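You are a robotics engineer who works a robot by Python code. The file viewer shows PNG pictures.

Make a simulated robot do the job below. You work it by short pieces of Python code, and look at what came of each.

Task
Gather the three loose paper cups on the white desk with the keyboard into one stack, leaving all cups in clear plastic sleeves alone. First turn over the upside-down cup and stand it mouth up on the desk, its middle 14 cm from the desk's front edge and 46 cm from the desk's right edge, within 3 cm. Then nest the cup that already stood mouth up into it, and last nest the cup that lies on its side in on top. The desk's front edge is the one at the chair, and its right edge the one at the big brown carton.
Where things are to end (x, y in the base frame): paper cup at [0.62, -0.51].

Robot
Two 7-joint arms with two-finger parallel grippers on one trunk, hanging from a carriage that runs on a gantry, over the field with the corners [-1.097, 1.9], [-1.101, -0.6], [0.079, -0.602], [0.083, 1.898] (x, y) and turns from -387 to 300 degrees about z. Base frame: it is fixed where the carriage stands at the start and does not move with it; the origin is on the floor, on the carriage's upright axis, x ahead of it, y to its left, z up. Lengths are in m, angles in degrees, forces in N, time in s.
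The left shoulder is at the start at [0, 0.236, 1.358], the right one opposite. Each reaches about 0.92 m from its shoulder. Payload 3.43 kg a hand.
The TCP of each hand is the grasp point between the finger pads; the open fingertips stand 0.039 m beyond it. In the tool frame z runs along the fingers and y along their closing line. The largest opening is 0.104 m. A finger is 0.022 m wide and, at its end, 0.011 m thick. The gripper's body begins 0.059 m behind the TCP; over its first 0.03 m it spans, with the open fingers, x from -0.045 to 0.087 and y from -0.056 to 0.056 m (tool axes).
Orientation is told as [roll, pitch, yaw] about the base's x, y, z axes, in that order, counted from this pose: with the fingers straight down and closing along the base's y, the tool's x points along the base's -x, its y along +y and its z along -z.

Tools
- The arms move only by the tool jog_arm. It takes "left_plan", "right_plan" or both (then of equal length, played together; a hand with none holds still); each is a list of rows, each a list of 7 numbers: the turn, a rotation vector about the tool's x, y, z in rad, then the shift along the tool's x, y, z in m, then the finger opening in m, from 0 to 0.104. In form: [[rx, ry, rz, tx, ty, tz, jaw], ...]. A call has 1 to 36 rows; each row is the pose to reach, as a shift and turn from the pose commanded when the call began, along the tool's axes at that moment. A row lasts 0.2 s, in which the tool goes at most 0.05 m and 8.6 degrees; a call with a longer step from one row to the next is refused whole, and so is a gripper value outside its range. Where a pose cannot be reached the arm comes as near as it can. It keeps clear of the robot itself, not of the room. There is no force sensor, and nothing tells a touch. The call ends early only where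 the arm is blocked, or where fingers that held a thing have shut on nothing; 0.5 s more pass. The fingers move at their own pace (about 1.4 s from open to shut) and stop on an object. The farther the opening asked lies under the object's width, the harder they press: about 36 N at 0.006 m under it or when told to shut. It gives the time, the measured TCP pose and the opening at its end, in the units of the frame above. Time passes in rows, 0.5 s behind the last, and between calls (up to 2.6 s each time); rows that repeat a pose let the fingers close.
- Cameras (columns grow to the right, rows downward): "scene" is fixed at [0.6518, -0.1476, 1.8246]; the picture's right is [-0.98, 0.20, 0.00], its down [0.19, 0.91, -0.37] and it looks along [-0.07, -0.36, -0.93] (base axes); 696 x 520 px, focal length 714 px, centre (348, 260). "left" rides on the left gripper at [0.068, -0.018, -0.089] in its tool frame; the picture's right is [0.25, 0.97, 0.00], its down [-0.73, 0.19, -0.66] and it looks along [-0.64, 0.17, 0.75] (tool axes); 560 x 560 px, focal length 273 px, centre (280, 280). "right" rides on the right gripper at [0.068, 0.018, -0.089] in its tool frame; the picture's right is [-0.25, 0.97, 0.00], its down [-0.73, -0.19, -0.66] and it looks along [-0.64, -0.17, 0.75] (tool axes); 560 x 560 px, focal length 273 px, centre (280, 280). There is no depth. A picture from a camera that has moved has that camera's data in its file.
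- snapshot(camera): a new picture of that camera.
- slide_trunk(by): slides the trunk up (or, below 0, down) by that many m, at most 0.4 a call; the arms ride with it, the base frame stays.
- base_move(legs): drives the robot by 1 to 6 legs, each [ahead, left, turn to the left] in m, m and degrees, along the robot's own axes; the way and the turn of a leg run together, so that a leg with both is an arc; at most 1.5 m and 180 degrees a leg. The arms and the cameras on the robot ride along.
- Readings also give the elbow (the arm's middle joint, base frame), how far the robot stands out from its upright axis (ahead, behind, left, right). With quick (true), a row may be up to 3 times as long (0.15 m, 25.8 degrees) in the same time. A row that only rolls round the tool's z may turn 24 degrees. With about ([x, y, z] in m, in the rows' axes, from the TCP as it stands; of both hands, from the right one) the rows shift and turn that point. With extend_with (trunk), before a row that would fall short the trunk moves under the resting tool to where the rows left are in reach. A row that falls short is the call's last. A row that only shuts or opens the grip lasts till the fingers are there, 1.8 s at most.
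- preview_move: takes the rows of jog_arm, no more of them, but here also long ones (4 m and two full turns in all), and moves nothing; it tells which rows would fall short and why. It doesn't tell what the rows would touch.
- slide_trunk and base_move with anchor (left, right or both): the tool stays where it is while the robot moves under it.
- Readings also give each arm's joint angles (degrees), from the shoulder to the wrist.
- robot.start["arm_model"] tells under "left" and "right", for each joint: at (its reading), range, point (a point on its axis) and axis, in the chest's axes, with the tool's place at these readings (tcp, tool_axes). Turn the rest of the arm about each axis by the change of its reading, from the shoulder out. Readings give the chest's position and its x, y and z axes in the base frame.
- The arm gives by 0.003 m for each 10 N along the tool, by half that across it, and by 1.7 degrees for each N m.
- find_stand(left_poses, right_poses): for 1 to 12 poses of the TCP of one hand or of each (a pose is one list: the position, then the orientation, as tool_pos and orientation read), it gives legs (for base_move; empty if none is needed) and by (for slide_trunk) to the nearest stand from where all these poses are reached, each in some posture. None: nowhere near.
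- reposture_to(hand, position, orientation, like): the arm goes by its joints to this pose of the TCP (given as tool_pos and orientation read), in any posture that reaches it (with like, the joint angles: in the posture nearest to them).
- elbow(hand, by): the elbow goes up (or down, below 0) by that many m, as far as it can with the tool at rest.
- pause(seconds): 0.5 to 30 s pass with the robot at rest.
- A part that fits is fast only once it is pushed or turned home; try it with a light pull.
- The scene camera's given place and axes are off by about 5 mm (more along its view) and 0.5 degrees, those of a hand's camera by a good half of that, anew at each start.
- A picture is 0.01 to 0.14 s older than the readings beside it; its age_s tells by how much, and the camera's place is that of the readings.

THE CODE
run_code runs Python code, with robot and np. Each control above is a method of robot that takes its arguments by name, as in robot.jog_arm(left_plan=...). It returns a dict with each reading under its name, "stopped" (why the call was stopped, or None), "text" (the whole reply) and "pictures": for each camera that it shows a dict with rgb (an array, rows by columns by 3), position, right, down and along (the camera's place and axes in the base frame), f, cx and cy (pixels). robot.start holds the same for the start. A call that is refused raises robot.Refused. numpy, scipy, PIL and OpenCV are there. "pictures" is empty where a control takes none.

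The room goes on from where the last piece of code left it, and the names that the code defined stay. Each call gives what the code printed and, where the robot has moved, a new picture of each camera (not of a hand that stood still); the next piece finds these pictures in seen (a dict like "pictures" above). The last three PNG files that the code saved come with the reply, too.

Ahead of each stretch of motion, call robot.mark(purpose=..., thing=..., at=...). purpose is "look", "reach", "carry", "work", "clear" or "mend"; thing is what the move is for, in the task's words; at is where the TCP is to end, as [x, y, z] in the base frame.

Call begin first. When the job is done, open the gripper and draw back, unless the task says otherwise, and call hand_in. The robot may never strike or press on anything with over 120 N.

Request:
begin()

```text
The code runs in /workdir/runs/start0.
clock: 0.0
left_tool_pos: [0.3288, -0.025, 1.0583]
left_orientation: [0.0, 0.0, 0.0]
left_width: 0.1038
left_joint angles: [-38.4, -36.8, 91.3, 57.7, 59.3, -146.9, 97.7]
left_elbow: [0.0446, 0.2019, 1.1663]
right_tool_pos: [0.3384, -0.3766, 1.0969]
right_orientation: [0.0, 0.0, 0.0]
right_width: 0.1041
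right_joint angles: [22.4, -50.1, 95.1, 73.1, 105.8, 163.9, 83.4]
right_elbow: [0.0148, -0.2408, 1.1645]
trunk travel left (down, up): [-0.371, 0.269]
robot x, y, heading: [-0.0026, 0.0012, 0.0]
stands out: [0.391, 0.203, 0.382, 0.442]
chest position: [0.0008, 0.0, 1.3572]
chest axes: [[1.0, 0.0, 0.0], [0.0, 1.0, 0.0], [0.0, 0.0, 1.0]]
at 0 s; pictures: scene, right, left
```

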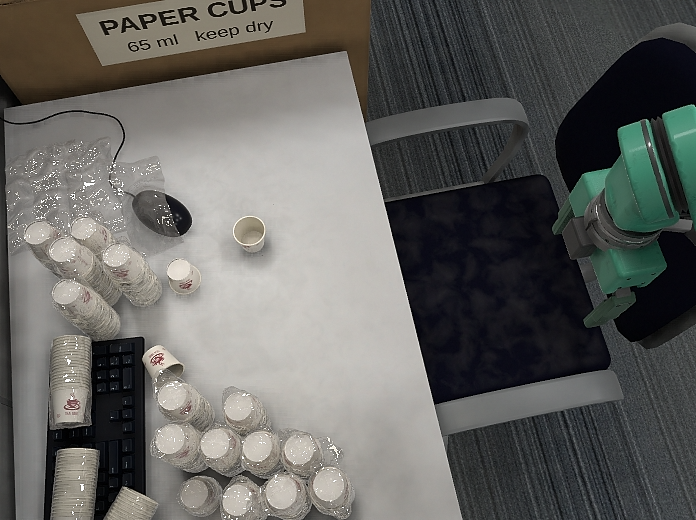

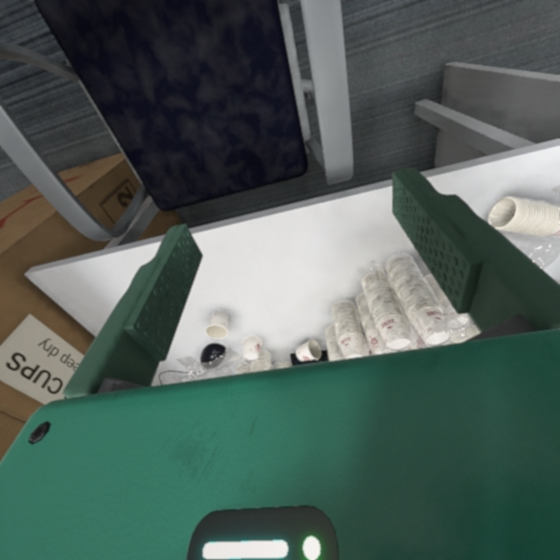

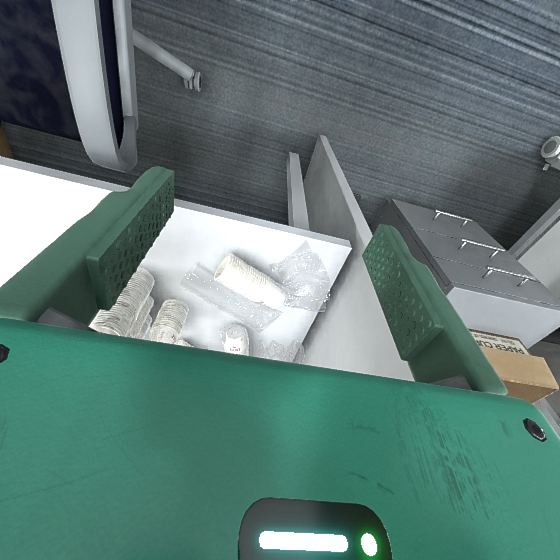

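```python
from PIL import Image
import json
S=robot.start
print(S.keys())
for k,p in S['pictures'].items():
    print(k,{a:(b if a!='rgb' else b.shape) for a,b in p.items()})
print(S['arm_model'])
def crop(p,box,scale,name):
    im=Image.fromarray(np.asarray(p['rgb']).astype(np.uint8)).crop(box)
    im=im.resize((im.width*scale,im.height*scale),Image.BICUBIC); im.save(name)
P0=S['pictures']
crop(P0['scene'],(110,190,290,420),5,'a.png')
crop(P0['right'],(180,280,380,400),5,'b.png')
```

```text
dict_keys(['stopped', 'text', 'clock', 'left_tool_pos', 'left_orientation', 'left_width', 'left_joint angles', 'left_elbow', 'right_tool_pos', 'right_orientation', 'right_width', 'right_joint angles', 'right_elbow', 'trunk travel left (down, up)', 'robot x, y, heading', 'stands out', 'chest position', 'chest axes', 'pictures', 'arm_model'])
scene {'position': array([ 0.6518, -0.1476,  1.8246]), 'right': array([-0.9796,  0.2007,  0.    ]), 'down': array([ 0.1865,  0.9104, -0.3694]), 'along': array([-0.0741, -0.3619, -0.9293]), 'f': 714.3, 'cx': 348.0, 'cy': 260.0, 'age_s': 0.102, 'rgb': (520, 696, 3)}
right {'position': array([ 0.2713, -0.3574,  1.1849]), 'right': array([2.521e-01, 9.677e-01, 7.000e-04]), 'down': array([ 0.7289, -0.1904,  0.6577]), 'along': array([ 0.6365, -0.1653, -0.7533]), 'f': 273.4, 'cx': 280.0, 'cy': 280.0, 'age_s': 0.103, 'rgb': (560, 560, 3)}
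left {'position': array([ 0.2597, -0.0439,  1.1457]), 'right': array([-0.253 ,  0.9674, -0.002 ]), 'down': array([0.7293, 0.1921, 0.6567]), 'along': array([ 0.6358,  0.1646, -0.7541]), 'f': 273.4, 'cx': 280.0, 'cy': 280.0, 'age_s': 0.128, 'rgb': (560, 560, 3)}
{'left': {'at': [-38.44, -36.8, 91.31, 57.73, 59.31, -146.9, 97.75], 'range': [[-107.0, 107.0], [-66.0, 124.0], [-26.0, 95.0], [2.0, 147.0], [-164.0, 164.0], [-164.0, 164.0], [-172.0, 172.0]], 'point': [[0.0, 0.2359, 0.1028], [0.0, 0.2359, 0.0], [-0.0759, 0.2961, -0.1295], [0.0443, 0.2007, -0.1928], [0.1428, 0.1226, -0.1819], [0.3285, -0.0248, -0.085], [0.3285, -0.0249, -0.155]], 'axis': [[0.0, 0.0, 1.0], [-0.6217, -0.7832, 0.0], [-0.6217, -0.7832, 0.0], [-0.6217, -0.7832, 0.0], [-0.725, 0.5755, -0.3785], [-0.8581, 0.1169, 0.4999], [-0.0002, 0.0006, 1.0]], 'slides': [False, False, False, False, False, False, False], 'tcp': [0.3285, -0.025, -0.2995], 'tool_axes': [[-1.0, -0.0003, -0.0002], [-0.0003, 1.0, -0.0006], [0.0002, -0.0006, -1.0]]}, 'right': {'at': [22.43, -50.1, 95.11, 73.06, 105.84, 163.86, 83.41], 'range': [[-107.0, 107.0], [-66.0, 124.0], [-26.0, 95.0], [2.0, 147.0], [-164.0, 164.0], [-164.0, 164.0], [-172.0, 172.0]], 'point': [[0.0, -0.2359, 0.1028], [0.0, -0.2359, 0.0], [-0.1147, -0.1886, -0.1037], [0.0156, -0.2423, -0.1915], [0.1302, -0.2896, -0.1679], [0.339, -0.3759, -0.0474], [0.3391, -0.3759, -0.1174]], 'axis': [[0.0, 0.0, -1.0], [-0.3816, -0.9243, 0.0], [-0.3816, -0.9243, 0.0], [-0.3816, -0.9243, 0.0], [0.8156, -0.3367, 0.4705], [0.8604, -0.0995, -0.4998], [0.0005, 0.0, -1.0]], 'slides': [False, False, False, False, False, False, False], 'tcp': [0.3391, -0.3759, -0.2619], 'tool_axes': [[-1.0, 0.0002, -0.0005], [0.0002, 1.0, 0.0], [0.0005, 0.0, -1.0]]}}
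at 0 s; pictures: a.png, b.png
```

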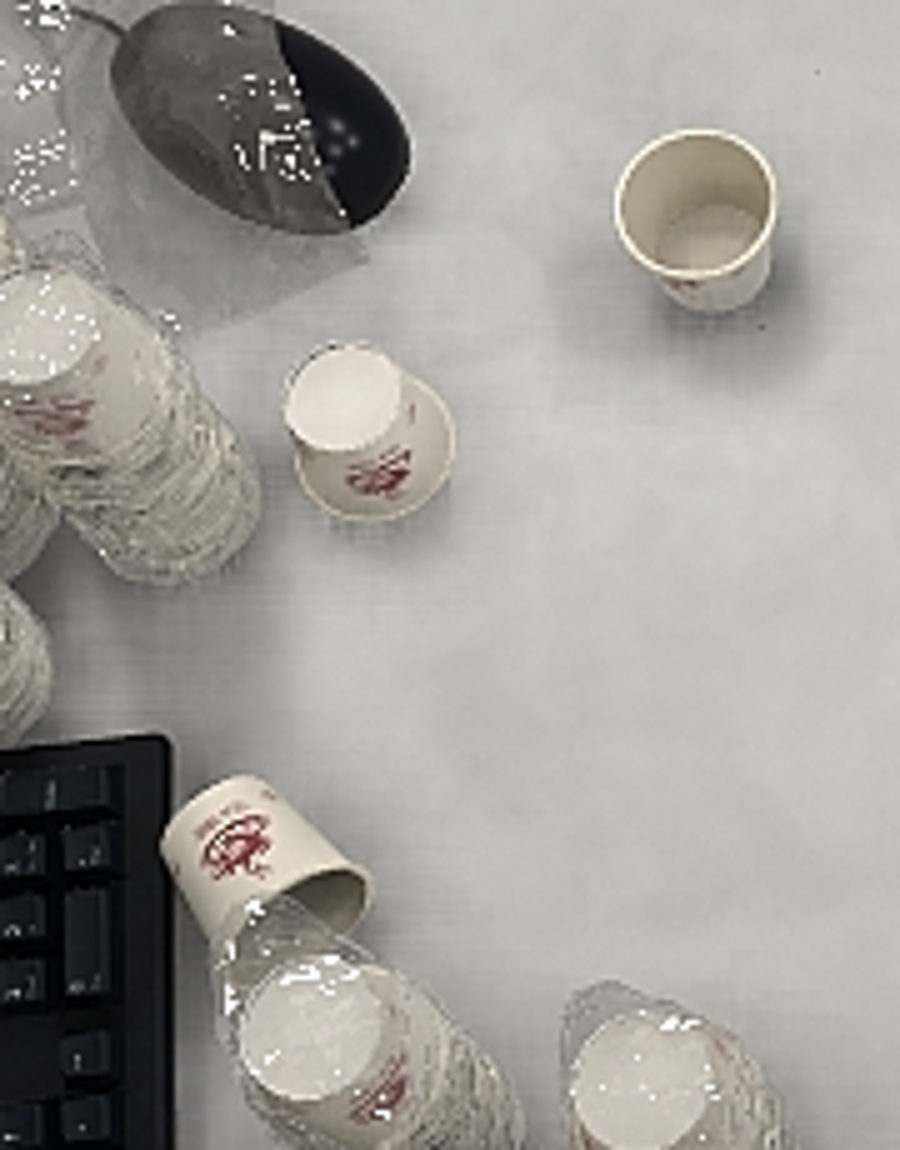

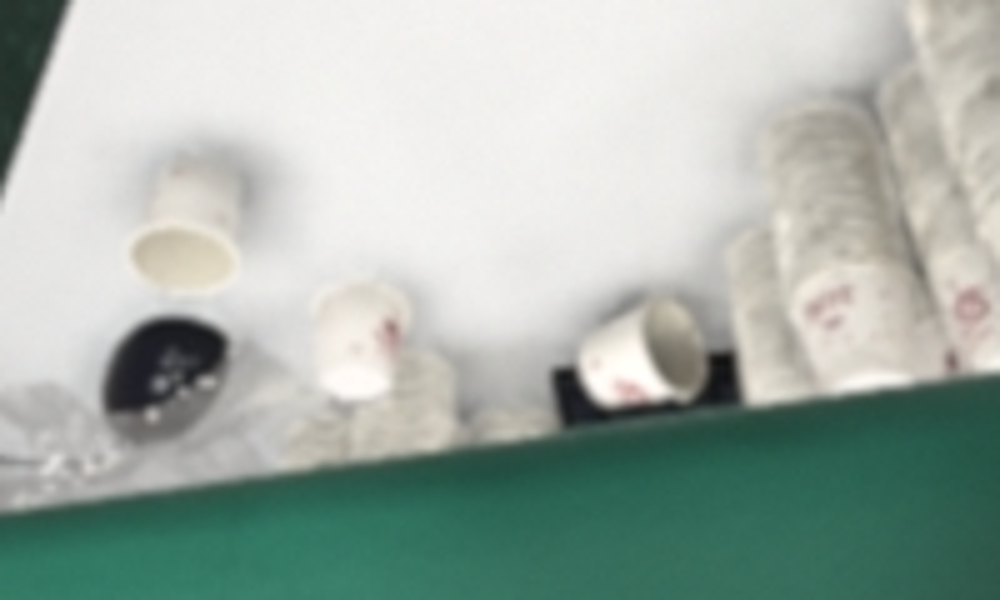

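```python
def ray(p,u,v):
    d=np.array(p['along'])+np.array(p['right'])*(u-p['cx'])/p['f']+np.array(p['down'])*(v-p['cy'])/p['f']
    return np.array(p['position']),d/np.linalg.norm(d)
def tri(*obs):
    A=np.zeros((3,3));b=np.zeros(3);R=[]
    for p,u,v in obs:
        o,d=ray(p,u,v);M=np.eye(3)-np.outer(d,d);A+=M;b+=M@o;R.append((o,M))
    x=np.linalg.solve(A,b)
    return x.round(4),[round(float(np.linalg.norm(M@(x-o))),4) for o,M in R]
def onz(p,u,v,z):
    o,d=ray(p,u,v);return o+d*(z-o[2])/d[2]
def proj(p,X):
    X=np.asarray(X)-p['position'];z=X@p['along']
    return np.stack([p['cx']+p['f']*(X@p['right'])/z,p['cy']+p['f']*(X@p['down'])/z],-1)
sc,rc,lc=P0['scene'],P0['right'],P0['left']
print('corner',tri((sc,346.5,51.5),(rc,26,273)))
print('up mouth',tri((sc,110+696/5,190+204/5),(rc,180+183/5,280+257/5)))
print('inv top',tri((sc,110+343/5,190+397/5),(rc,180+357/5,280+380/5)))
print('side mouth',tri((sc,110+293/5,190+925/5),(rc,180+675/5,280+349/5)))
crop(sc,(300,20,400,120),8,'a.png')
crop(rc,(0,230,100,330),8,'b.png')
crop(sc,(0,200,400,520),3,'c.png')
```

```text
corner (array([ 0.4887, -0.9679,  0.7454]), [0.0047, 0.0047])
up mouth (array([ 0.7128, -0.6236,  0.797 ]), [0.0035, 0.0035])
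inv top (array([ 0.8291, -0.581 ,  0.7947]), [0.0045, 0.0045])
side mouth (array([ 0.8645, -0.4239,  0.7802]), [0.0043, 0.0043])
at 0 s; pictures: a.png, b.png, c.png
```

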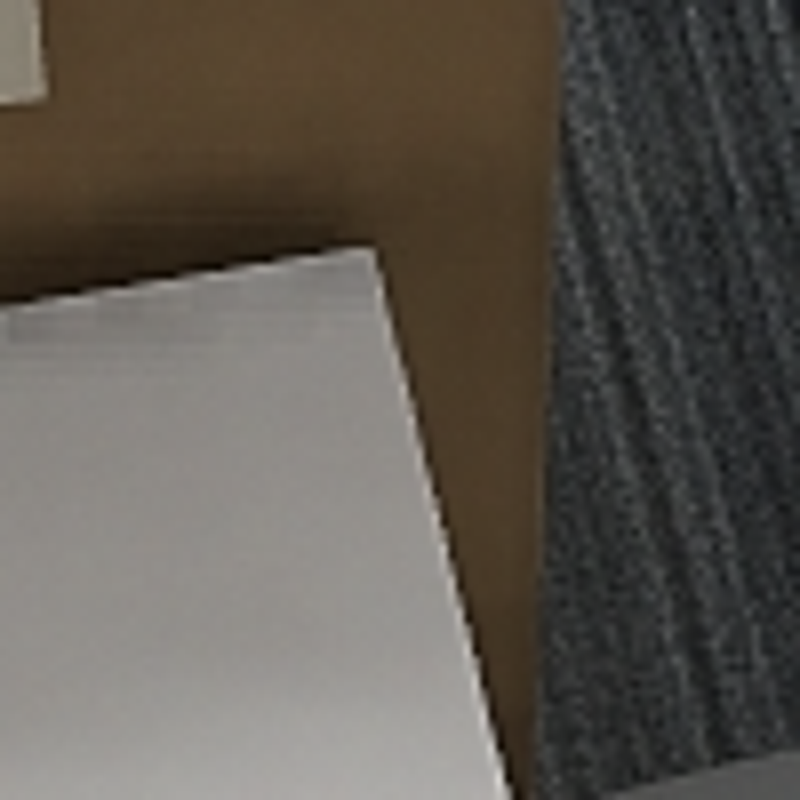

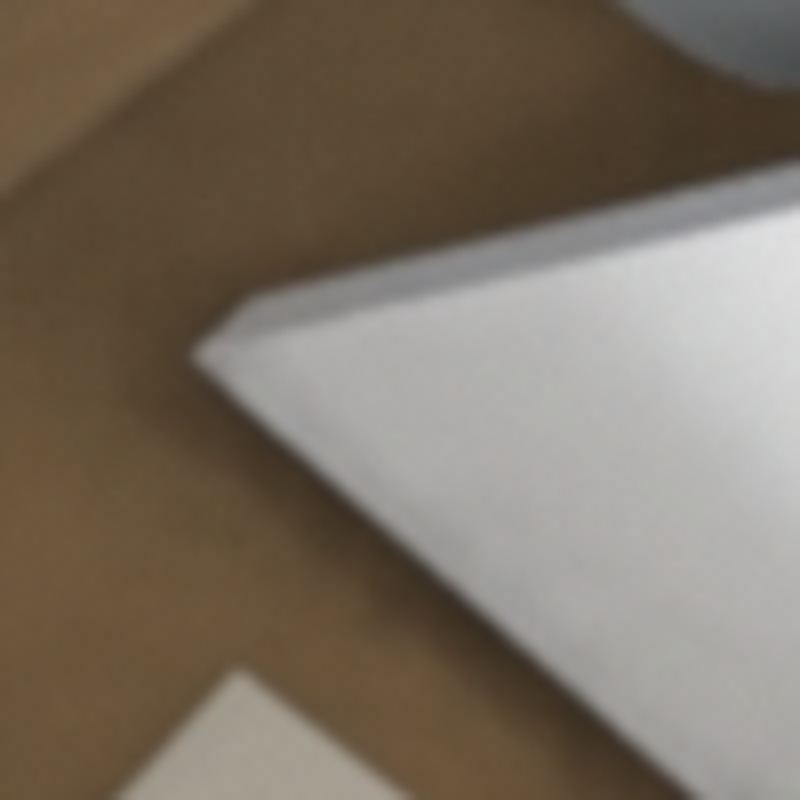

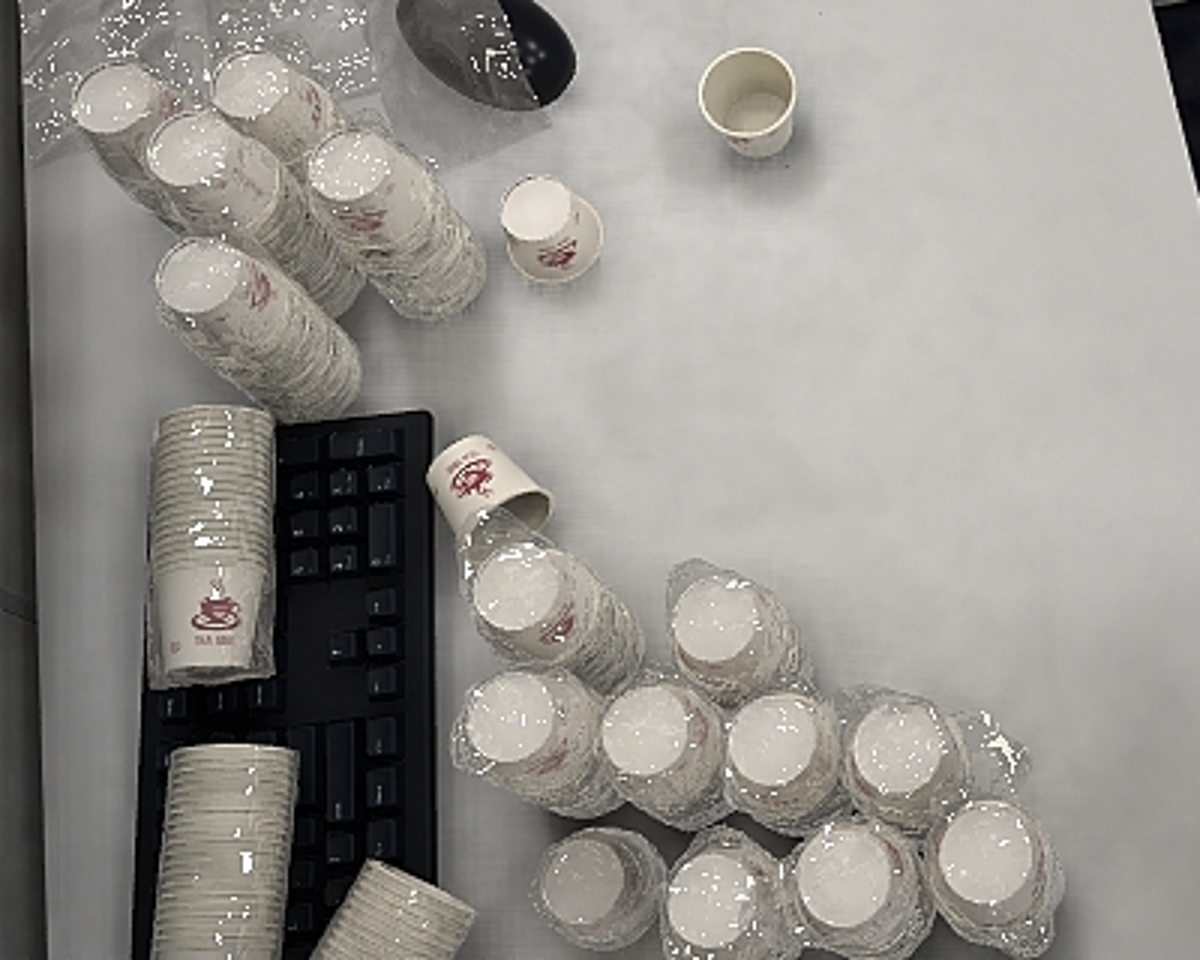

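```python
print(tri((sc,346.8,51),(rc,24,274.3)))
for z in (0.74,0.75):
    print('z',z)
    for n,(u,v) in dict(corner=(346.8,51),front2=(457,519),right2=(4,109),back=(15,519),kb=(144,337),kb2=(146,490),mouse=(162,213)).items(): print(n,onz(sc,u,v,z).round(3))
    print('front rc',onz(rc,559,146,z).round(3),onz(rc,300,206,z).round(3),'lc',onz(lc,351,247,z).round(3),onz(lc,0,165,z).round(3))
def s5(u,v): return 110+u/5,190+v/5
def s3(u,v): return u/3,200+v/3
for n,a,b,z in [('up mouth',(616,204),(777,204),.797),('inv top',(286,397),(401,397),.797),('inv mouth',(295,445),(457,445),.747),('side bot',(162,846),(250,773),.77),('side mouth',(215,955),(374,885),.773)]:
    A=onz(sc,*s5(*a),z);B=onz(sc,*s5(*b),z);print(n,A.round(4),B.round(4),((A+B)/2).round(4),np.linalg.norm(A-B))
# sleeves: top centre, base centre
for n,t,b in [('A',(348,165),(432,270)),('B',(194,276),(308,372)),('C',(517,587),(590,650)),('D',(715,620),(760,675)),('E',(186,150),(312,265))]:
    B=onz(sc,*s3(*b),.747);o,d=ray(sc,*s3(*t));k=np.dot(B[:2]-o[:2],d[:2])/np.dot(d[:2],d[:2]);print(n,B.round(3),(o+k*d).round(3))
crop(rc,(300,230,500,380),5,'b.png')
```

```text
(array([ 0.4881, -0.9659,  0.7508]), [0.0036, 0.0036])
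z 0.74
corner [ 0.484 -0.978  0.74 ]
front2 [ 0.493 -0.149  0.74 ]
right2 [ 1.108 -0.977  0.74 ]
back [ 1.111 -0.275  0.74 ]
kb [ 0.904 -0.507  0.74 ]
kb2 [ 0.924 -0.277  0.74 ]
mouse [ 0.854 -0.716  0.74 ]
front rc [0.493 0.022 0.74 ] [ 0.49  -0.378  0.74 ] lc [0.494 0.147 0.74 ] [ 0.492 -0.402  0.74 ]
z 0.75
corner [ 0.486 -0.97   0.75 ]
front2 [ 0.494 -0.149  0.75 ]
right2 [ 1.104 -0.969  0.75 ]
back [ 1.107 -0.274  0.75 ]
kb [ 0.902 -0.504  0.75 ]
kb2 [ 0.921 -0.276  0.75 ]
mouse [ 0.852 -0.711  0.75 ]
front rc [0.488 0.013 0.75 ] [ 0.485 -0.377  0.75 ] lc [0.488 0.142 0.75 ] [ 0.486 -0.393  0.75 ]
up mouth [ 0.7369 -0.6325  0.797 ] [ 0.6873 -0.6223  0.797 ] [ 0.7121 -0.6274  0.797 ] 0.05066826376146016
inv top [ 0.8457 -0.5884  0.797 ] [ 0.811  -0.5813  0.797 ] [ 0.8284 -0.5848  0.797 ] 0.035418242728617454
inv mouth [ 0.8541 -0.5928  0.747 ] [ 0.8032 -0.5823  0.747 ] [ 0.8287 -0.5876  0.747 ] 0.05204460389899695
side bot [ 0.9032 -0.463   0.77  ] [ 0.8749 -0.4802  0.77  ] [ 0.889  -0.4716  0.77  ] 0.03318011492387049
side mouth [ 0.8903 -0.4259  0.773 ] [ 0.8415 -0.4374  0.773 ] [ 0.8659 -0.4317  0.773 ] 0.05007999306134371
A [ 0.895 -0.582  0.747] [ 0.895 -0.582  0.895]
B [ 0.964 -0.539  0.747] [ 0.966 -0.537  0.905]
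C [ 0.838 -0.366  0.747] [ 0.837 -0.366  0.907]
D [ 0.757 -0.337  0.747] [ 0.757 -0.337  0.901]
E [ 0.958 -0.598  0.747] [ 0.962 -0.595  0.916]
at 0 s; pictures: b.png
```

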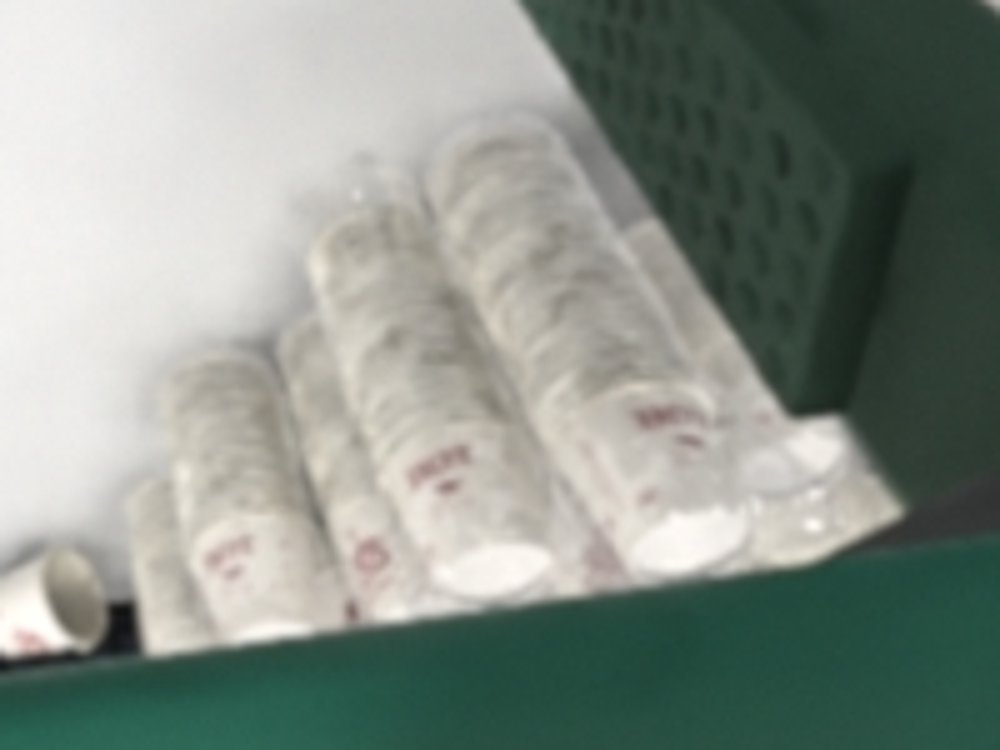

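```python
from scipy.spatial.transform import Rotation as Rot, Slerp
from scipy.optimize import least_squares
np.set_printoptions(precision=4,suppress=True)
R0=np.diag([-1.,1,-1])
def o2R(o): return Rot.from_euler('xyz',o,degrees=True).as_matrix()@R0
def R2o(R): return Rot.from_matrix(R@R0).as_euler('xyz',degrees=True)
def rot(ax,deg): ax=np.array(ax,float);return Rot.from_rotvec(ax/np.linalg.norm(ax)*np.radians(deg)).as_matrix()
def TR(az,tilt,side=0):
    # tool x (camera side) at azimuth az; tilt>0: fingers point toward az (camera up)
    return rot([0,0,1],az-180)@R0@rot([1,0,0],side)@rot([0,1,0],tilt)
AM=S['arm_model']['right']
def fk(q,M=AM):
    R=np.eye(3);t=np.zeros(3);pts=[]
    for i in range(7):
        p=np.array(M['point'][i]);pts.append(R@p+t)
        Ri=rot(M['axis'][i],q[i]-M['at'][i]);t=R@(p-Ri@p)+t;R=R@Ri
    return R@np.array(M['tcp'])+t,R@np.array(M['tool_axes']).T,np.array(pts)
lo,hi=np.array(AM['range']).T
def ik(p,R,stand,q0):
    C=rot([0,0,1],stand[2]);c=np.array([stand[0],stand[1],stand[3]])
    pl=C.T@(np.array(p)-c);Rl=C.T@R
    def f(q):
        a,B,_=fk(q);return np.r_[(a-pl)*10,Rot.from_matrix(B@Rl.T).as_rotvec()*2,(q-q0)*1e-4,((q-(lo+hi)/2)/(hi-lo)*2)**3*0.01]
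    r=least_squares(f,np.clip(q0,lo+.1,hi-.1),bounds=(lo,hi))
    return r.x,np.linalg.norm(r.fun[:6]),fk(r.x)[2]@C.T+c
ZD=0.75
def gp(c,R,d=0.028): return np.array(c)-R[:,2]*d
keys=[('preI',(0.70,-0.52,0.92),TR(-25,35)),('I',(0.829,-0.584,0.78),TR(-25,55)),('mid',(0.7,-0.52,0.85),TR(-10,5)),('lay',(0.62,-0.5,0.775),TR(0,-40)),('mid',(0.62,-0.5,0.775),TR(0,5)),('regr',(0.61,-0.5,0.775),TR(0,52)),('stand',(0.62,-0.51,0.795),TR(0,-29)),('U',(0.712,-0.625,0.795),TR(-30,0)),('S',(0.872,-0.442,0.773),TR(-60,0)),('nest',(0.62,-0.51,0.81),TR(-60,-40)),('nest2',(0.62,-0.51,0.82),TR(-100,-73))]
print(robot.find_stand(right_poses=[list(gp(c,R))+list(R2o(R)) for n,c,R in keys])['text'])
for st in [(0.07,-0.25,60,1.30),(0.07,-0.4,60,1.30)]:
    print(st);q=np.array(AM['at']);q[6]=-70;q[0]=60
    for n,c,R in keys:
        q,e,pts=ik(gp(c,R),R,st,q);print(n,q.round(0),round(e,3),'elb',pts[3].round(2),'wr',pts[5].round(2))
for z in (0.48,0.6,0.8,1.0): print(z,[onz(sc,u,v,z).round(2) for u,v in [(546,175),(611,368),(556,140),(622,338),(660,25),(696,25)]])
print(tri((sc,621,385),(rc,325,0)))
crop(sc,(460,0,696,440),3,'a.png')
```

```text
legs: [[0.0764, -0.4496, 0.0], [0.0, 0.0, 60.0]]
by: -0.1
(0.07, -0.25, 60, 1.3)
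preI [ 77. -39.  44. 106. 148.  91. -20.] 0.0 elb [ 0.23 -0.35  1.02] wr [ 0.57 -0.46  1.12]
I [ 79. -13.  22.  76. 162.  35.   2.] 0.0 elb [ 0.3  -0.38  0.99] wr [ 0.65 -0.5   0.92]
mid [ 80. -23.  55.  72. 138. 123. -53.] 0.0 elb [ 0.33 -0.39  1.03] wr [ 0.68 -0.52  1.09]
lay [ 75.   1.  57.  18. 104. 154. -81.] 0.0 elb [ 0.43 -0.41  1.09] wr [ 0.78 -0.5   0.96]
mid [ 82. -32.  40.  89. 145. 113. -59.] 0.0 elb [ 0.25 -0.36  1.01] wr [ 0.6  -0.5   1.02]
regr [ 76. -36. -12. 128. 164.  35. -13.] 0.625 elb [ 0.09 -0.31  1.03] wr [ 0.44 -0.42  0.93]
stand [ 77. -14.  68.  32. 111. 148. -79.] 0.0 elb [ 0.38 -0.4   1.08] wr [ 0.74 -0.51  1.01]
U [ 90.  -4.  50.  48. 142. 115. -38.] 0.0 elb [ 0.39 -0.43  1.05] wr [ 0.71 -0.62  1.04]
S [ 67.  31.  17.  37. 148. 103.  21.] 0.0 elb [ 0.5  -0.4   1.08] wr [ 0.87 -0.44  1.02]
nest [ 93.  -7.  68.  19. 131. 157. -38.] 0.0 elb [ 0.39 -0.45  1.1 ] wr [ 0.7  -0.64  1.  ]
nest2 [107.   1.  50.  19. 160. 164. -20.] 0.237 elb [ 0.38 -0.48  1.06] wr [ 0.61 -0.73  0.9 ]
(0.07, -0.4, 60, 1.3)
preI [ 49. -41.  44. 108. 130.  99.   3.] 0.0 elb [ 0.22 -0.53  1.02] wr [ 0.57 -0.46  1.12]
I [ 57. -18.  23.  80. 131.  46.  35.] 0.0 elb [ 0.28 -0.52  0.99] wr [ 0.65 -0.5   0.92]
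mid [ 60. -27.  53.  79. 135. 125. -34.] 0.0 elb [ 0.31 -0.52  1.03] wr [ 0.68 -0.52  1.09]
lay [ 58.  -5.  63.  18. 113. 158. -66.] 0.0 elb [ 0.42 -0.51  1.09] wr [ 0.78 -0.5   0.96]
mid [ 57. -37.  39.  95. 143. 112. -33.] 0.0 elb [ 0.22 -0.52  1.01] wr [ 0.6  -0.5   1.02]
regr [ 53. -50.   6. 120. 159.  28.  10.] 0.0 elb [ 0.07 -0.54  1.05] wr [ 0.42 -0.5   0.92]
stand [ 59. -21.  74.  32. 119. 150. -61.] 0.0 elb [ 0.37 -0.52  1.08] wr [ 0.74 -0.51  1.01]
U [ 74. -20.  57.  58. 141. 117. -23.] 0.0 elb [ 0.34 -0.54  1.04] wr [ 0.71 -0.63  1.04]
S [ 53.  31.  18.  37. 148. 103.  35.] 0.0 elb [ 0.5  -0.49  1.08] wr [ 0.87 -0.44  1.02]
nest [ 77. -25.  67.  44. 145. 152. -15.] 0.0 elb [ 0.34 -0.54  1.06] wr [ 0.7  -0.64  1.  ]
nest2 [ 95. -19.  38.  61. 164. 164.  -5.] 0.443 elb [ 0.31 -0.54  1.01] wr [ 0.6  -0.75  0.91]
0.48 [array([ 0.09, -0.78,  0.48]), array([ 0.1 , -0.35,  0.48]), array([ 0.05, -0.86,  0.48]), array([ 0.06, -0.4 ,  0.48]), array([-0.29, -1.1 ,  0.48]), array([-0.37, -1.09,  0.48])]
0.6 [array([ 0.14, -0.72,  0.6 ]), array([ 0.15, -0.33,  0.6 ]), array([ 0.1 , -0.79,  0.6 ]), array([ 0.11, -0.38,  0.6 ]), array([-0.2 , -1.02,  0.6 ]), array([-0.28, -1.  ,  0.6 ])]
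0.8 [array([ 0.23, -0.63,  0.8 ]), array([ 0.23, -0.3 ,  0.8 ]), array([ 0.19, -0.69,  0.8 ]), array([ 0.2 , -0.34,  0.8 ]), array([-0.06, -0.88,  0.8 ]), array([-0.13, -0.86,  0.8 ])]
1.0 [array([ 0.31, -0.53,  1.  ]), array([ 0.31, -0.27,  1.  ]), array([ 0.28, -0.58,  1.  ]), array([ 0.29, -0.31,  1.  ]), array([ 0.08, -0.73,  1.  ]), array([ 0.03, -0.72,  1.  ])]
(array([ 0.2419, -0.2916,  0.8147]), [0.0202, 0.0202])
at 0 s; pictures: scene, a.png
```

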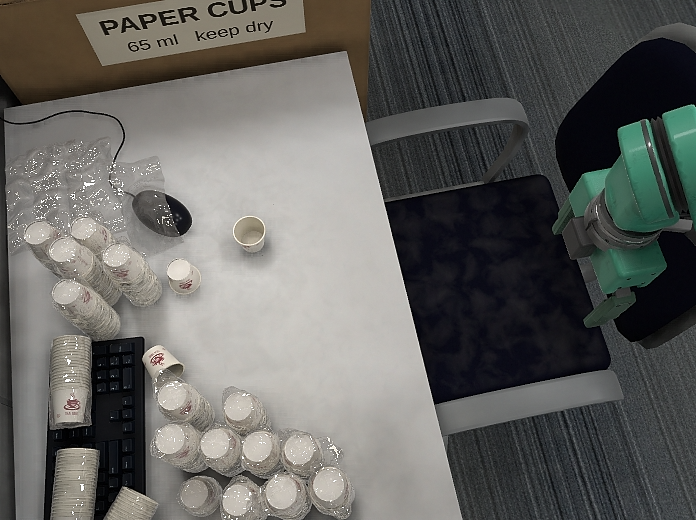

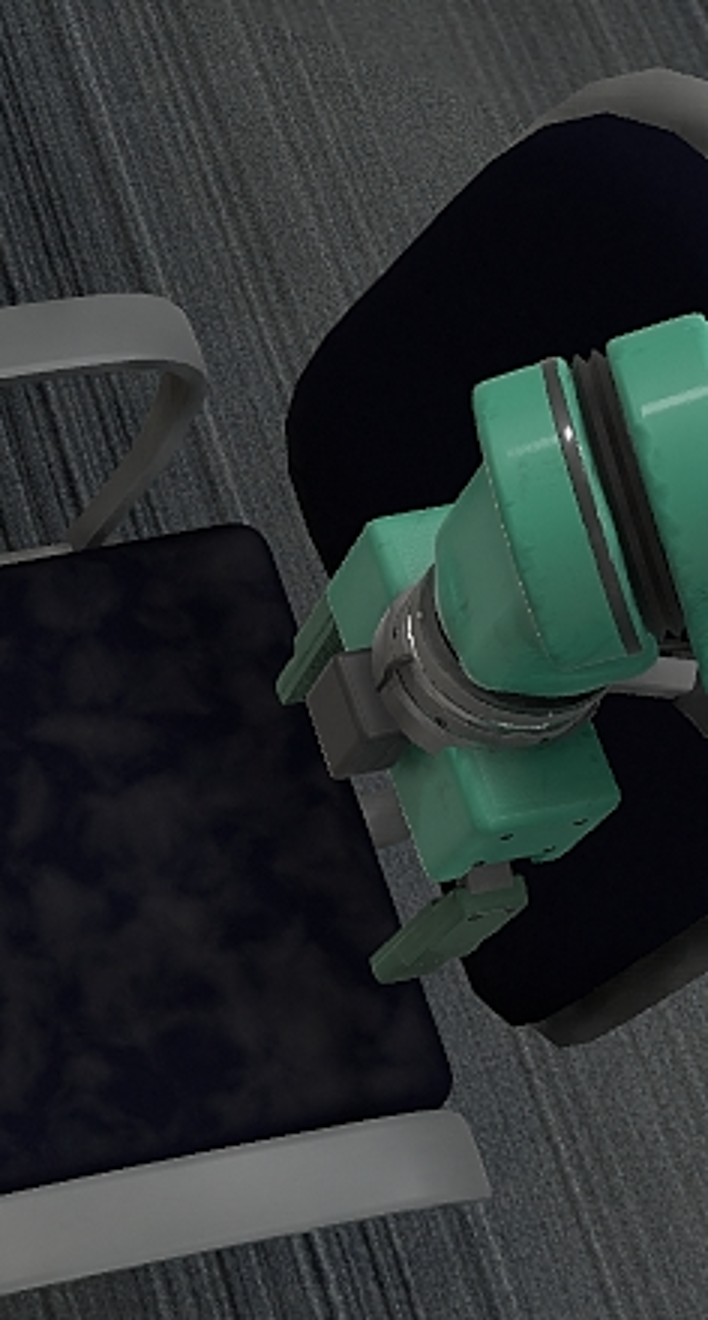

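```python
keys=[('preI',(0.70,-0.52,0.92),TR(-25,35)),('I',(0.829,-0.584,0.78),TR(-25,55)),('mid',(0.7,-0.52,0.85),TR(-45,5)),('lay',(0.59,-0.54,0.775),TR(-70,-40)),('mid',(0.59,-0.54,0.775),TR(-70,5)),('regr',(0.585,-0.53,0.775),TR(-70,48)),('stand',(0.62,-0.51,0.795),TR(-70,-33)),('U',(0.712,-0.625,0.795),TR(-70,0)),('S',(0.872,-0.442,0.773),TR(-60,0)),('S2',(0.872,-0.442,0.773),TR(-60,13,20)),('nest',(0.62,-0.51,0.81),TR(-80,-45)),('nest2',(0.62,-0.51,0.82),TR(-100,-68))]
for st in [(0.07,-0.5,60,1.357),(0.07,-0.55,60,1.357),(0.07,-0.52,68,1.357)]:
    print(st);q=np.array(AM['at']);q[6]=-70;q[0]=60
    for n,c,R in keys:
        q,e,pts=ik(gp(c,R),R,st,q);print(n,q.round(0),round(e,3),'p3',pts[2].round(2),'elb',pts[3].round(2),'wr',pts[5].round(2))
for n,t in [('F',(900,745)),('G',(985,850)),('H',(770,740)),('plastic',(1000,745))]: print(n,onz(sc,*s3(*t),.92))
```

```text
(0.07, -0.5, 60, 1.357)
preI [ 32. -37.  46.  94. 123.  97.  23.] 0.0 p3 [ 0.19 -0.66  1.23] elb [ 0.24 -0.64  1.07] wr [ 0.57 -0.46  1.12]
I [ 43. -11.  23.  64. 113.  51.  59.] 0.0 p3 [ 0.24 -0.63  1.2 ] elb [ 0.31 -0.61  1.05] wr [ 0.65 -0.5   0.92]
mid [ 45. -19.  44.  74. 136. 118.  20.] 0.0 p3 [ 0.22 -0.63  1.2 ] elb [ 0.32 -0.61  1.07] wr [ 0.68 -0.51  1.09]
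lay [ 70.   1. -12.  97. 164. 135.  13.] 0.046 p3 [ 0.28 -0.62  1.2 ] elb [ 0.28 -0.62  1.03] wr [ 0.65 -0.69  0.96]
mid [ 42. -17.   2. 108. 138. 113.  50.] 0.0 p3 [ 0.23 -0.63  1.2 ] elb [ 0.22 -0.63  1.04] wr [ 0.58 -0.52  1.02]
regr [ 14. -11.   7.  86.  91. 128.  69.] 0.0 p3 [ 0.25 -0.64  1.2 ] elb [ 0.27 -0.62  1.03] wr [ 0.52 -0.36  0.94]
stand [ 62.   2. -12. 101. 164. 130.  25.] 0.018 p3 [ 0.28 -0.62  1.2 ] elb [ 0.29 -0.62  1.03] wr [ 0.67 -0.63  1.  ]
U [ 61.   3.   2.  91. 140. 118.  29.] 0.0 p3 [ 0.28 -0.62  1.2 ] elb [ 0.33 -0.62  1.04] wr [ 0.71 -0.62  1.04]
S [ 44.  61. -13.  19. 158.  78.  54.] 0.031 p3 [ 0.41 -0.58  1.28] elb [ 0.55 -0.54  1.2 ] wr [ 0.87 -0.44  1.02]
S2 [ 40.  21.   5.  57. 149.  73.  66.] 0.0 p3 [ 0.33 -0.6   1.21] elb [ 0.43 -0.56  1.08] wr [ 0.77 -0.44  1.  ]
nest [ 68.   4. -13.  99. 164. 141.  21.] 0.305 p3 [ 0.29 -0.62  1.2 ] elb [ 0.3  -0.62  1.03] wr [ 0.67 -0.68  1.  ]
nest2 [ 83.   5. -13.  89. 164. 164.  -0.] 0.9 p3 [ 0.29 -0.62  1.2 ] elb [ 0.3  -0.63  1.03] wr [ 0.64 -0.77  0.93]
(0.07, -0.55, 60, 1.357)
preI [ 25. -34.  49.  87. 119. 101.  27.] 0.0 p3 [ 0.2  -0.72  1.22] elb [ 0.26 -0.67  1.08] wr [ 0.57 -0.46  1.12]
I [ 36.  -9.  25.  59. 109.  56.  63.] 0.0 p3 [ 0.25 -0.68  1.2 ] elb [ 0.33 -0.64  1.05] wr [ 0.65 -0.5   0.92]
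mid [ 38. -17.  46.  69. 136. 118.  27.] 0.0 p3 [ 0.23 -0.69  1.2 ] elb [ 0.33 -0.64  1.08] wr [ 0.68 -0.51  1.09]
lay [ 62.   2. -13.  98. 164. 134.  20.] 0.22 p3 [ 0.28 -0.67  1.2 ] elb [ 0.29 -0.67  1.03] wr [ 0.66 -0.68  0.97]
mid [ 34. -14.   2. 105. 137. 115.  57.] 0.0 p3 [ 0.24 -0.68  1.2 ] elb [ 0.24 -0.68  1.03] wr [ 0.58 -0.52  1.02]
regr [  9.  -5.   8.  78.  89. 134.  69.] 0.0 p3 [ 0.27 -0.68  1.2 ] elb [ 0.29 -0.64  1.04] wr [ 0.52 -0.36  0.94]
stand [ 54.   4. -13. 101. 164. 128.  33.] 0.143 p3 [ 0.29 -0.67  1.2 ] elb [ 0.3  -0.67  1.03] wr [ 0.67 -0.63  1.01]
U [ 54.   3.   2.  90. 140. 118.  36.] 0.0 p3 [ 0.28 -0.67  1.2 ] elb [ 0.34 -0.66  1.04] wr [ 0.71 -0.62  1.04]
S [ 39.  61. -13.  19. 159.  76.  59.] 0.134 p3 [ 0.41 -0.62  1.28] elb [ 0.54 -0.57  1.2 ] wr [ 0.85 -0.45  1.02]
S2 [ 35.  26.   4.  50. 147.  71.  72.] 0.0 p3 [ 0.34 -0.64  1.21] elb [ 0.44 -0.59  1.09] wr [ 0.77 -0.44  1.  ]
nest [ 60.   5. -13. 100. 164. 139.  30.] 0.473 p3 [ 0.29 -0.67  1.2 ] elb [ 0.3  -0.67  1.03] wr [ 0.68 -0.67  1.01]
nest2 [ 76.   6. -13.  90. 164. 164.   4.] 1.15 p3 [ 0.29 -0.67  1.2 ] elb [ 0.31 -0.68  1.03] wr [ 0.66 -0.78  0.94]
(0.07, -0.52, 68, 1.357)
preI [ 41. -39.  43.  99. 123.  97.  22.] 0.0 p3 [ 0.2  -0.66  1.23] elb [ 0.24 -0.63  1.07] wr [ 0.57 -0.46  1.12]
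I [ 51. -14.  21.  69. 114.  50.  58.] 0.0 p3 [ 0.25 -0.62  1.2 ] elb [ 0.31 -0.6   1.04] wr [ 0.65 -0.5   0.92]
mid [ 53. -22.  42.  79. 135. 119.  19.] 0.0 p3 [ 0.23 -0.62  1.21] elb [ 0.32 -0.6   1.07] wr [ 0.68 -0.51  1.09]
lay [ 80.  -5.  -7.  97. 164. 135.  11.] 0.003 p3 [ 0.28 -0.61  1.2 ] elb [ 0.28 -0.61  1.03] wr [ 0.64 -0.69  0.96]
mid [ 51. -21.   4. 109. 138. 112.  50.] 0.0 p3 [ 0.23 -0.63  1.21] elb [ 0.22 -0.63  1.04] wr [ 0.58 -0.52  1.02]
regr [ 21. -15.   7.  88.  91. 129.  69.] 0.0 p3 [ 0.26 -0.64  1.2 ] elb [ 0.27 -0.63  1.04] wr [ 0.52 -0.36  0.94]
stand [ 72.  -8.   4.  95. 164. 130.  23.] 0.0 p3 [ 0.26 -0.61  1.2 ] elb [ 0.29 -0.61  1.03] wr [ 0.67 -0.63  1.  ]
U [ 70.  -3.   9.  90. 140. 118.  28.] 0.0 p3 [ 0.28 -0.61  1.2 ] elb [ 0.33 -0.61  1.04] wr [ 0.71 -0.62  1.04]
S [ 52.  46.  -3.  32. 154.  89.  50.] 0.0 p3 [ 0.4  -0.58  1.24] elb [ 0.53 -0.54  1.15] wr [ 0.87 -0.44  1.02]
S2 [ 48.  17.   7.  61. 149.  74.  64.] 0.0 p3 [ 0.33 -0.59  1.2 ] elb [ 0.43 -0.56  1.07] wr [ 0.77 -0.44  1.  ]
nest [ 78.   2. -13. 102. 164. 142.  19.] 0.26 p3 [ 0.29 -0.61  1.2 ] elb [ 0.3  -0.61  1.03] wr [ 0.67 -0.68  0.99]
nest2 [ 94.   2. -13.  91. 164. 164.  -2.] 0.817 p3 [ 0.29 -0.61  1.2 ] elb [ 0.3  -0.61  1.03] wr [ 0.63 -0.77  0.93]
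F [ 0.6878 -0.2669  0.92  ]
G [ 0.6615 -0.2193  0.92  ]
H [ 0.7399 -0.2796  0.92  ]
plastic [ 0.6476 -0.2586  0.92  ]
at 0 s; pictures: none, as the robot has not moved
```

```python
keys=[('preI',(0.70,-0.52,0.92),TR(-25,35)),('I',(0.829,-0.584,0.78),TR(-28,56)),('mid',(0.72,-0.5,0.82),TR(-28,5)),('lay',(0.68,-0.48,0.775),TR(-28,-42)),('mid',(0.68,-0.48,0.775),TR(-28,5)),('regr',(0.67,-0.475,0.775),TR(-28,45)),('stand',(0.62,-0.51,0.795),TR(-20,-36)),('U',(0.712,-0.625,0.795),TR(-30,0)),('nestU',(0.62,-0.51,0.86),TR(-30,0)),('S',(0.872,-0.442,0.773),TR(-60,0)),('Sup',(0.85,-0.45,0.87),TR(-60,0,15)),('S2',(0.872,-0.442,0.773),TR(-60,0,15)),('layS',(0.79,-0.5,0.775),TR(-30,38)),('nest',(0.62,-0.51,0.86),TR(-20,-43)),('nest',(0.62,-0.51,0.81),TR(-20,-43))]
for st in [(0.07,-0.38,68,1.357),(0.07,-0.42,72,1.357)]:
    print(st);q=np.array(AM['at']);q[6]=-70;q[0]=60
    for n,c,R in keys:
        q,e,pts=ik(gp(c,R),R,st,q);print(n,q.round(0),round(e,3),'p3',pts[2].round(2),'elb',pts[3].round(2),'wr',pts[5].round(2))
```

```text
(0.07, -0.38, 68, 1.357)
preI [ 67. -43.  37. 108. 140.  84.   3.] 0.0 p3 [ 0.18 -0.47  1.24] elb [ 0.2  -0.47  1.07] wr [ 0.57 -0.46  1.12]
I [ 71. -14.  17.  73. 128.  35.  45.] 0.0 p3 [ 0.25 -0.47  1.2 ] elb [ 0.29 -0.47  1.04] wr [ 0.65 -0.49  0.92]
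mid [ 71. -18.  35.  79. 142. 111. -11.] 0.0 p3 [ 0.24 -0.47  1.2 ] elb [ 0.32 -0.47  1.06] wr [ 0.7  -0.49  1.06]
lay [ 77.  23.  18.  31. 135. 145. -39.] 0.0 p3 [ 0.35 -0.48  1.21] elb [ 0.48 -0.5   1.11] wr [ 0.82 -0.56  0.96]
mid [ 68. -17.  18.  90. 144. 106.  -6.] 0.0 p3 [ 0.24 -0.47  1.2 ] elb [ 0.28 -0.47  1.04] wr [ 0.66 -0.47  1.02]
regr [ 50. -32.   7. 104. 123.  60.  48.] 0.0 p3 [ 0.21 -0.49  1.22] elb [ 0.17 -0.51  1.06] wr [ 0.52 -0.39  0.95]
stand [ 79. -10.  56.  30. 126. 147. -50.] 0.0 p3 [ 0.26 -0.46  1.2 ] elb [ 0.4  -0.49  1.11] wr [ 0.75 -0.56  0.99]
U [ 88. -15.  46.  58. 145. 108. -25.] 0.0 p3 [ 0.25 -0.45  1.2 ] elb [ 0.36 -0.49  1.08] wr [ 0.71 -0.63  1.04]
nestU [ 75. -36.  41.  96. 136. 126. -22.] 0.0 p3 [ 0.19 -0.46  1.23] elb [ 0.25 -0.46  1.07] wr [ 0.62 -0.51  1.1 ]
S [ 65.  33.   6.  40. 151.  95.  34.] 0.0 p3 [ 0.38 -0.46  1.22] elb [ 0.51 -0.46  1.12] wr [ 0.87 -0.44  1.02]
Sup [ 69.  10.  16.  76. 154. 107.  25.] 0.0 p3 [ 0.32 -0.47  1.2 ] elb [ 0.42 -0.47  1.07] wr [ 0.8  -0.48  1.1 ]
S2 [ 69.  19.   7.  60. 163.  86.  33.] 0.0 p3 [ 0.34 -0.47  1.2 ] elb [ 0.45 -0.47  1.07] wr [ 0.82 -0.47  1.01]
layS [ 61. -11.  10.  86. 136.  66.  28.] 0.0 p3 [ 0.26 -0.47  1.2 ] elb [ 0.29 -0.47  1.04] wr [ 0.66 -0.43  0.97]
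nest [ 79.  -8.  75.   8. 114. 163. -64.] 0.0 p3 [ 0.27 -0.46  1.2 ] elb [ 0.43 -0.5   1.17] wr [ 0.78 -0.57  1.04]
nest [ 79.  -2.  57.  19. 119. 156. -58.] 0.0 p3 [ 0.28 -0.47  1.2 ] elb [ 0.43 -0.5   1.13] wr [ 0.78 -0.57  0.99]
(0.07, -0.42, 72, 1.357)
preI [ 66. -44.  37. 109. 137.  86.   7.] 0.0 p3 [ 0.18 -0.51  1.24] elb [ 0.2  -0.5   1.08] wr [ 0.57 -0.46  1.12]
I [ 71. -15.  17.  75. 123.  38.  49.] 0.0 p3 [ 0.25 -0.49  1.2 ] elb [ 0.29 -0.49  1.04] wr [ 0.65 -0.49  0.92]
mid [ 72. -18.  34.  81. 141. 112.  -8.] 0.0 p3 [ 0.24 -0.49  1.2 ] elb [ 0.32 -0.49  1.06] wr [ 0.7  -0.49  1.06]
lay [ 79.  19.  22.  32. 137. 146. -37.] 0.0 p3 [ 0.35 -0.5   1.2 ] elb [ 0.48 -0.51  1.1 ] wr [ 0.82 -0.56  0.96]
mid [ 68. -19.  20.  90. 144. 106.  -2.] 0.0 p3 [ 0.24 -0.5   1.2 ] elb [ 0.28 -0.49  1.04] wr [ 0.66 -0.47  1.02]
regr [ 48. -32.   7. 103. 120.  65.  52.] 0.0 p3 [ 0.22 -0.53  1.22] elb [ 0.19 -0.54  1.06] wr [ 0.52 -0.39  0.95]
stand [ 80. -13.  58.  32. 128. 147. -47.] 0.0 p3 [ 0.26 -0.49  1.2 ] elb [ 0.4  -0.51  1.11] wr [ 0.75 -0.56  0.99]
U [ 90. -18.  47.  60. 145. 108. -22.] 0.0 p3 [ 0.25 -0.48  1.2 ] elb [ 0.35 -0.51  1.08] wr [ 0.71 -0.63  1.04]
nestU [ 75. -37.  40.  98. 136. 126. -17.] 0.0 p3 [ 0.2  -0.49  1.23] elb [ 0.24 -0.49  1.07] wr [ 0.62 -0.51  1.1 ]
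S [ 67.  32.   7.  42. 151.  96.  36.] 0.0 p3 [ 0.38 -0.49  1.22] elb [ 0.51 -0.47  1.12] wr [ 0.87 -0.44  1.02]
Sup [ 71.   8.  16.  77. 153. 107.  28.] 0.0 p3 [ 0.32 -0.49  1.2 ] elb [ 0.42 -0.49  1.07] wr [ 0.8  -0.48  1.1 ]
S2 [ 70.  18.   7.  61. 162.  86.  36.] 0.0 p3 [ 0.34 -0.49  1.2 ] elb [ 0.44 -0.49  1.07] wr [ 0.82 -0.47  1.01]
layS [ 62. -12.  10.  87. 133.  68.  31.] 0.0 p3 [ 0.26 -0.5   1.2 ] elb [ 0.29 -0.49  1.04] wr [ 0.66 -0.43  0.97]
nest [ 81. -11.  78.   9. 116. 163. -61.] 0.0 p3 [ 0.26 -0.49  1.2 ] elb [ 0.42 -0.51  1.17] wr [ 0.78 -0.57  1.04]
nest [ 81.  -6.  59.  20. 122. 156. -55.] 0.0 p3 [ 0.28 -0.49  1.2 ] elb [ 0.43 -0.51  1.13] wr [ 0.78 -0.57  0.99]
at 0 s; pictures: none, as the robot has not moved
```

```python
th=np.radians(71);M=np.array([[np.sin(th),-(1-np.cos(th))],[1-np.cos(th),np.sin(th)]])/th
v=np.linalg.solve(M,[0.0726,-0.411]);print(v)
robot.mark(purpose='reach',thing='upside-down paper cup',at=[0.537,-0.213,1.097])
r=robot.base_move(legs=[[float(v[0]),float(v[1]),71]]);print(r['text'])
```

```text
[-0.1916 -0.402 ]
clock: 3.5
left_tool_pos: [0.2024, -0.1057, 1.0579]
left_orientation: [0.0, 0.0, 70.7]
left_width: 0.1038
left_joint angles: [-38.4, -36.8, 91.3, 57.7, 59.3, -146.9, 97.7]
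left_elbow: [-0.1059, -0.3003, 1.1651]
right_tool_pos: [0.5387, -0.2118, 1.096]
right_orientation: [0.0, 0.0, 70.8]
right_width: 0.1041
right_joint angles: [22.4, -50.1, 95.1, 73.0, 105.8, 163.9, 83.4]
right_elbow: [0.3061, -0.475, 1.1672]
trunk travel left (down, up): [-0.371, 0.269]
robot x, y, heading: [0.0686, -0.4061, 70.8]
stands out: [0.392, 0.203, 0.383, 0.441]
chest position: [0.0712, -0.4092, 1.3574]
chest axes: [[0.3308, 0.9437, 0.0001], [-0.9437, 0.3308, 0.0005], [0.0005, -0.0002, 1.0]]
cut short: leg 1
at 4 s; pictures: scene, right, left
```

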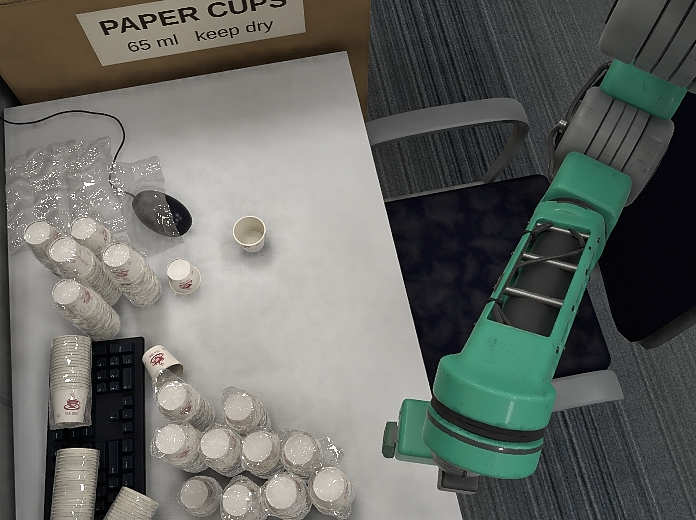

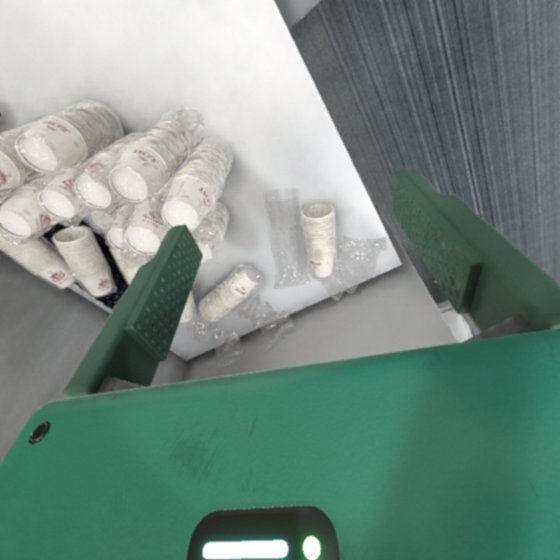

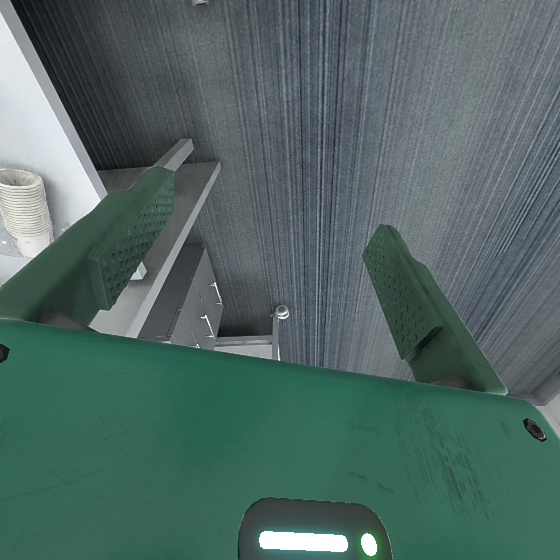

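```python
P1=dict(seen);last=r;log=[]
def cur(): return np.array(last['right_tool_pos']),o2R(last['right_orientation'])
cmd=list(cur())+[0.104]
from scipy.interpolate import CubicSpline, PchipInterpolator
def path(ways,step=0.035,ang=7.5,d=0.0,ease=True):
    # ways: (point,R,jaw) of the point d beyond the TCP; smooth curve through them
    ps=[cmd[0]+cmd[1][:,2]*d]+[np.array(w[0],float) for w in ways];Rs=[cmd[1]]+[w[1] for w in ways];js=[cmd[2]]+[w[2] for w in ways]
    c=[0]
    for i in range(len(ways)):
        c.append(c[-1]+max(np.linalg.norm(ps[i+1]-ps[i])/step,np.degrees(Rot.from_matrix(Rs[i].T@Rs[i+1]).magnitude())/ang,0.05))
    c=np.array(c);sp=PchipInterpolator(c,np.array(ps));sl=Slerp(c,Rot.from_matrix(np.array(Rs)))
    n=max(1,int(np.ceil(c[-1]+(1 if ease else 0))))
    while True:
        w=np.ones(n)
        if ease and n>=3: w[0]=.55;w[-1]=.45
        t=np.minimum(np.cumsum(w)/w.sum()*c[-1],c[-1])
        out=[(sp(x)-sl(x).as_matrix()[:,2]*d,sl(x).as_matrix(),float(np.interp(x,c,js))) for x in t]
        al=[tuple(cmd)]+out
        if all(np.linalg.norm(a[0]-b[0])<0.049 and np.degrees(Rot.from_matrix(a[1].T@b[1]).magnitude())<8.5 for a,b in zip(al,al[1:])): return out
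        n+=1
def rows(ps): return [[float(x) for x in np.r_[Rot.from_matrix(cmd[1].T@R).as_rotvec(),cmd[1].T@(p-cmd[0]),j]] for p,R,j in ps]
def prev(ps): t=robot.preview_move(right_plan=rows(ps));print(t['text']);return t
def go(ps):
    global last,cmd
    last=robot.jog_arm(right_plan=rows(ps));p,R=cur()
    print('rows',len(ps),'stopped',last['stopped'],'t',last['clock'],'pos',p,'err',p-ps[-1][0],'angerr',np.degrees(Rot.from_matrix(R@ps[-1][1].T).as_rotvec()),'w',last['right_width'],last['right_joint angles'],last['right_elbow'],'chest z',last['chest position'][2])
    extra=[k for k in last if k not in S]
    if extra: print({k:last[k] for k in extra})
    cmd=list(ps[-1]) if not last['stopped'] and np.linalg.norm(p-ps[-1][0])<0.004 else [p,R,ps[-1][2]]
    return last
RI=TR(-28,56);cI=np.array([0.829,-0.584,0.78])
pre=cI-RI[:,2]*(0.028+0.08)
pl=path([((0.62,-0.42,0.99),TR(-65,26),0.085),(pre,RI,0.07)])
t=prev(pl);print(len(pl),{k:v for k,v in t.items() if k not in('pictures','text')})
```

```text
every row is in reach
15 {'stopped': None, 'every row is in reach': ''}
at 4 s; pictures: scene
```

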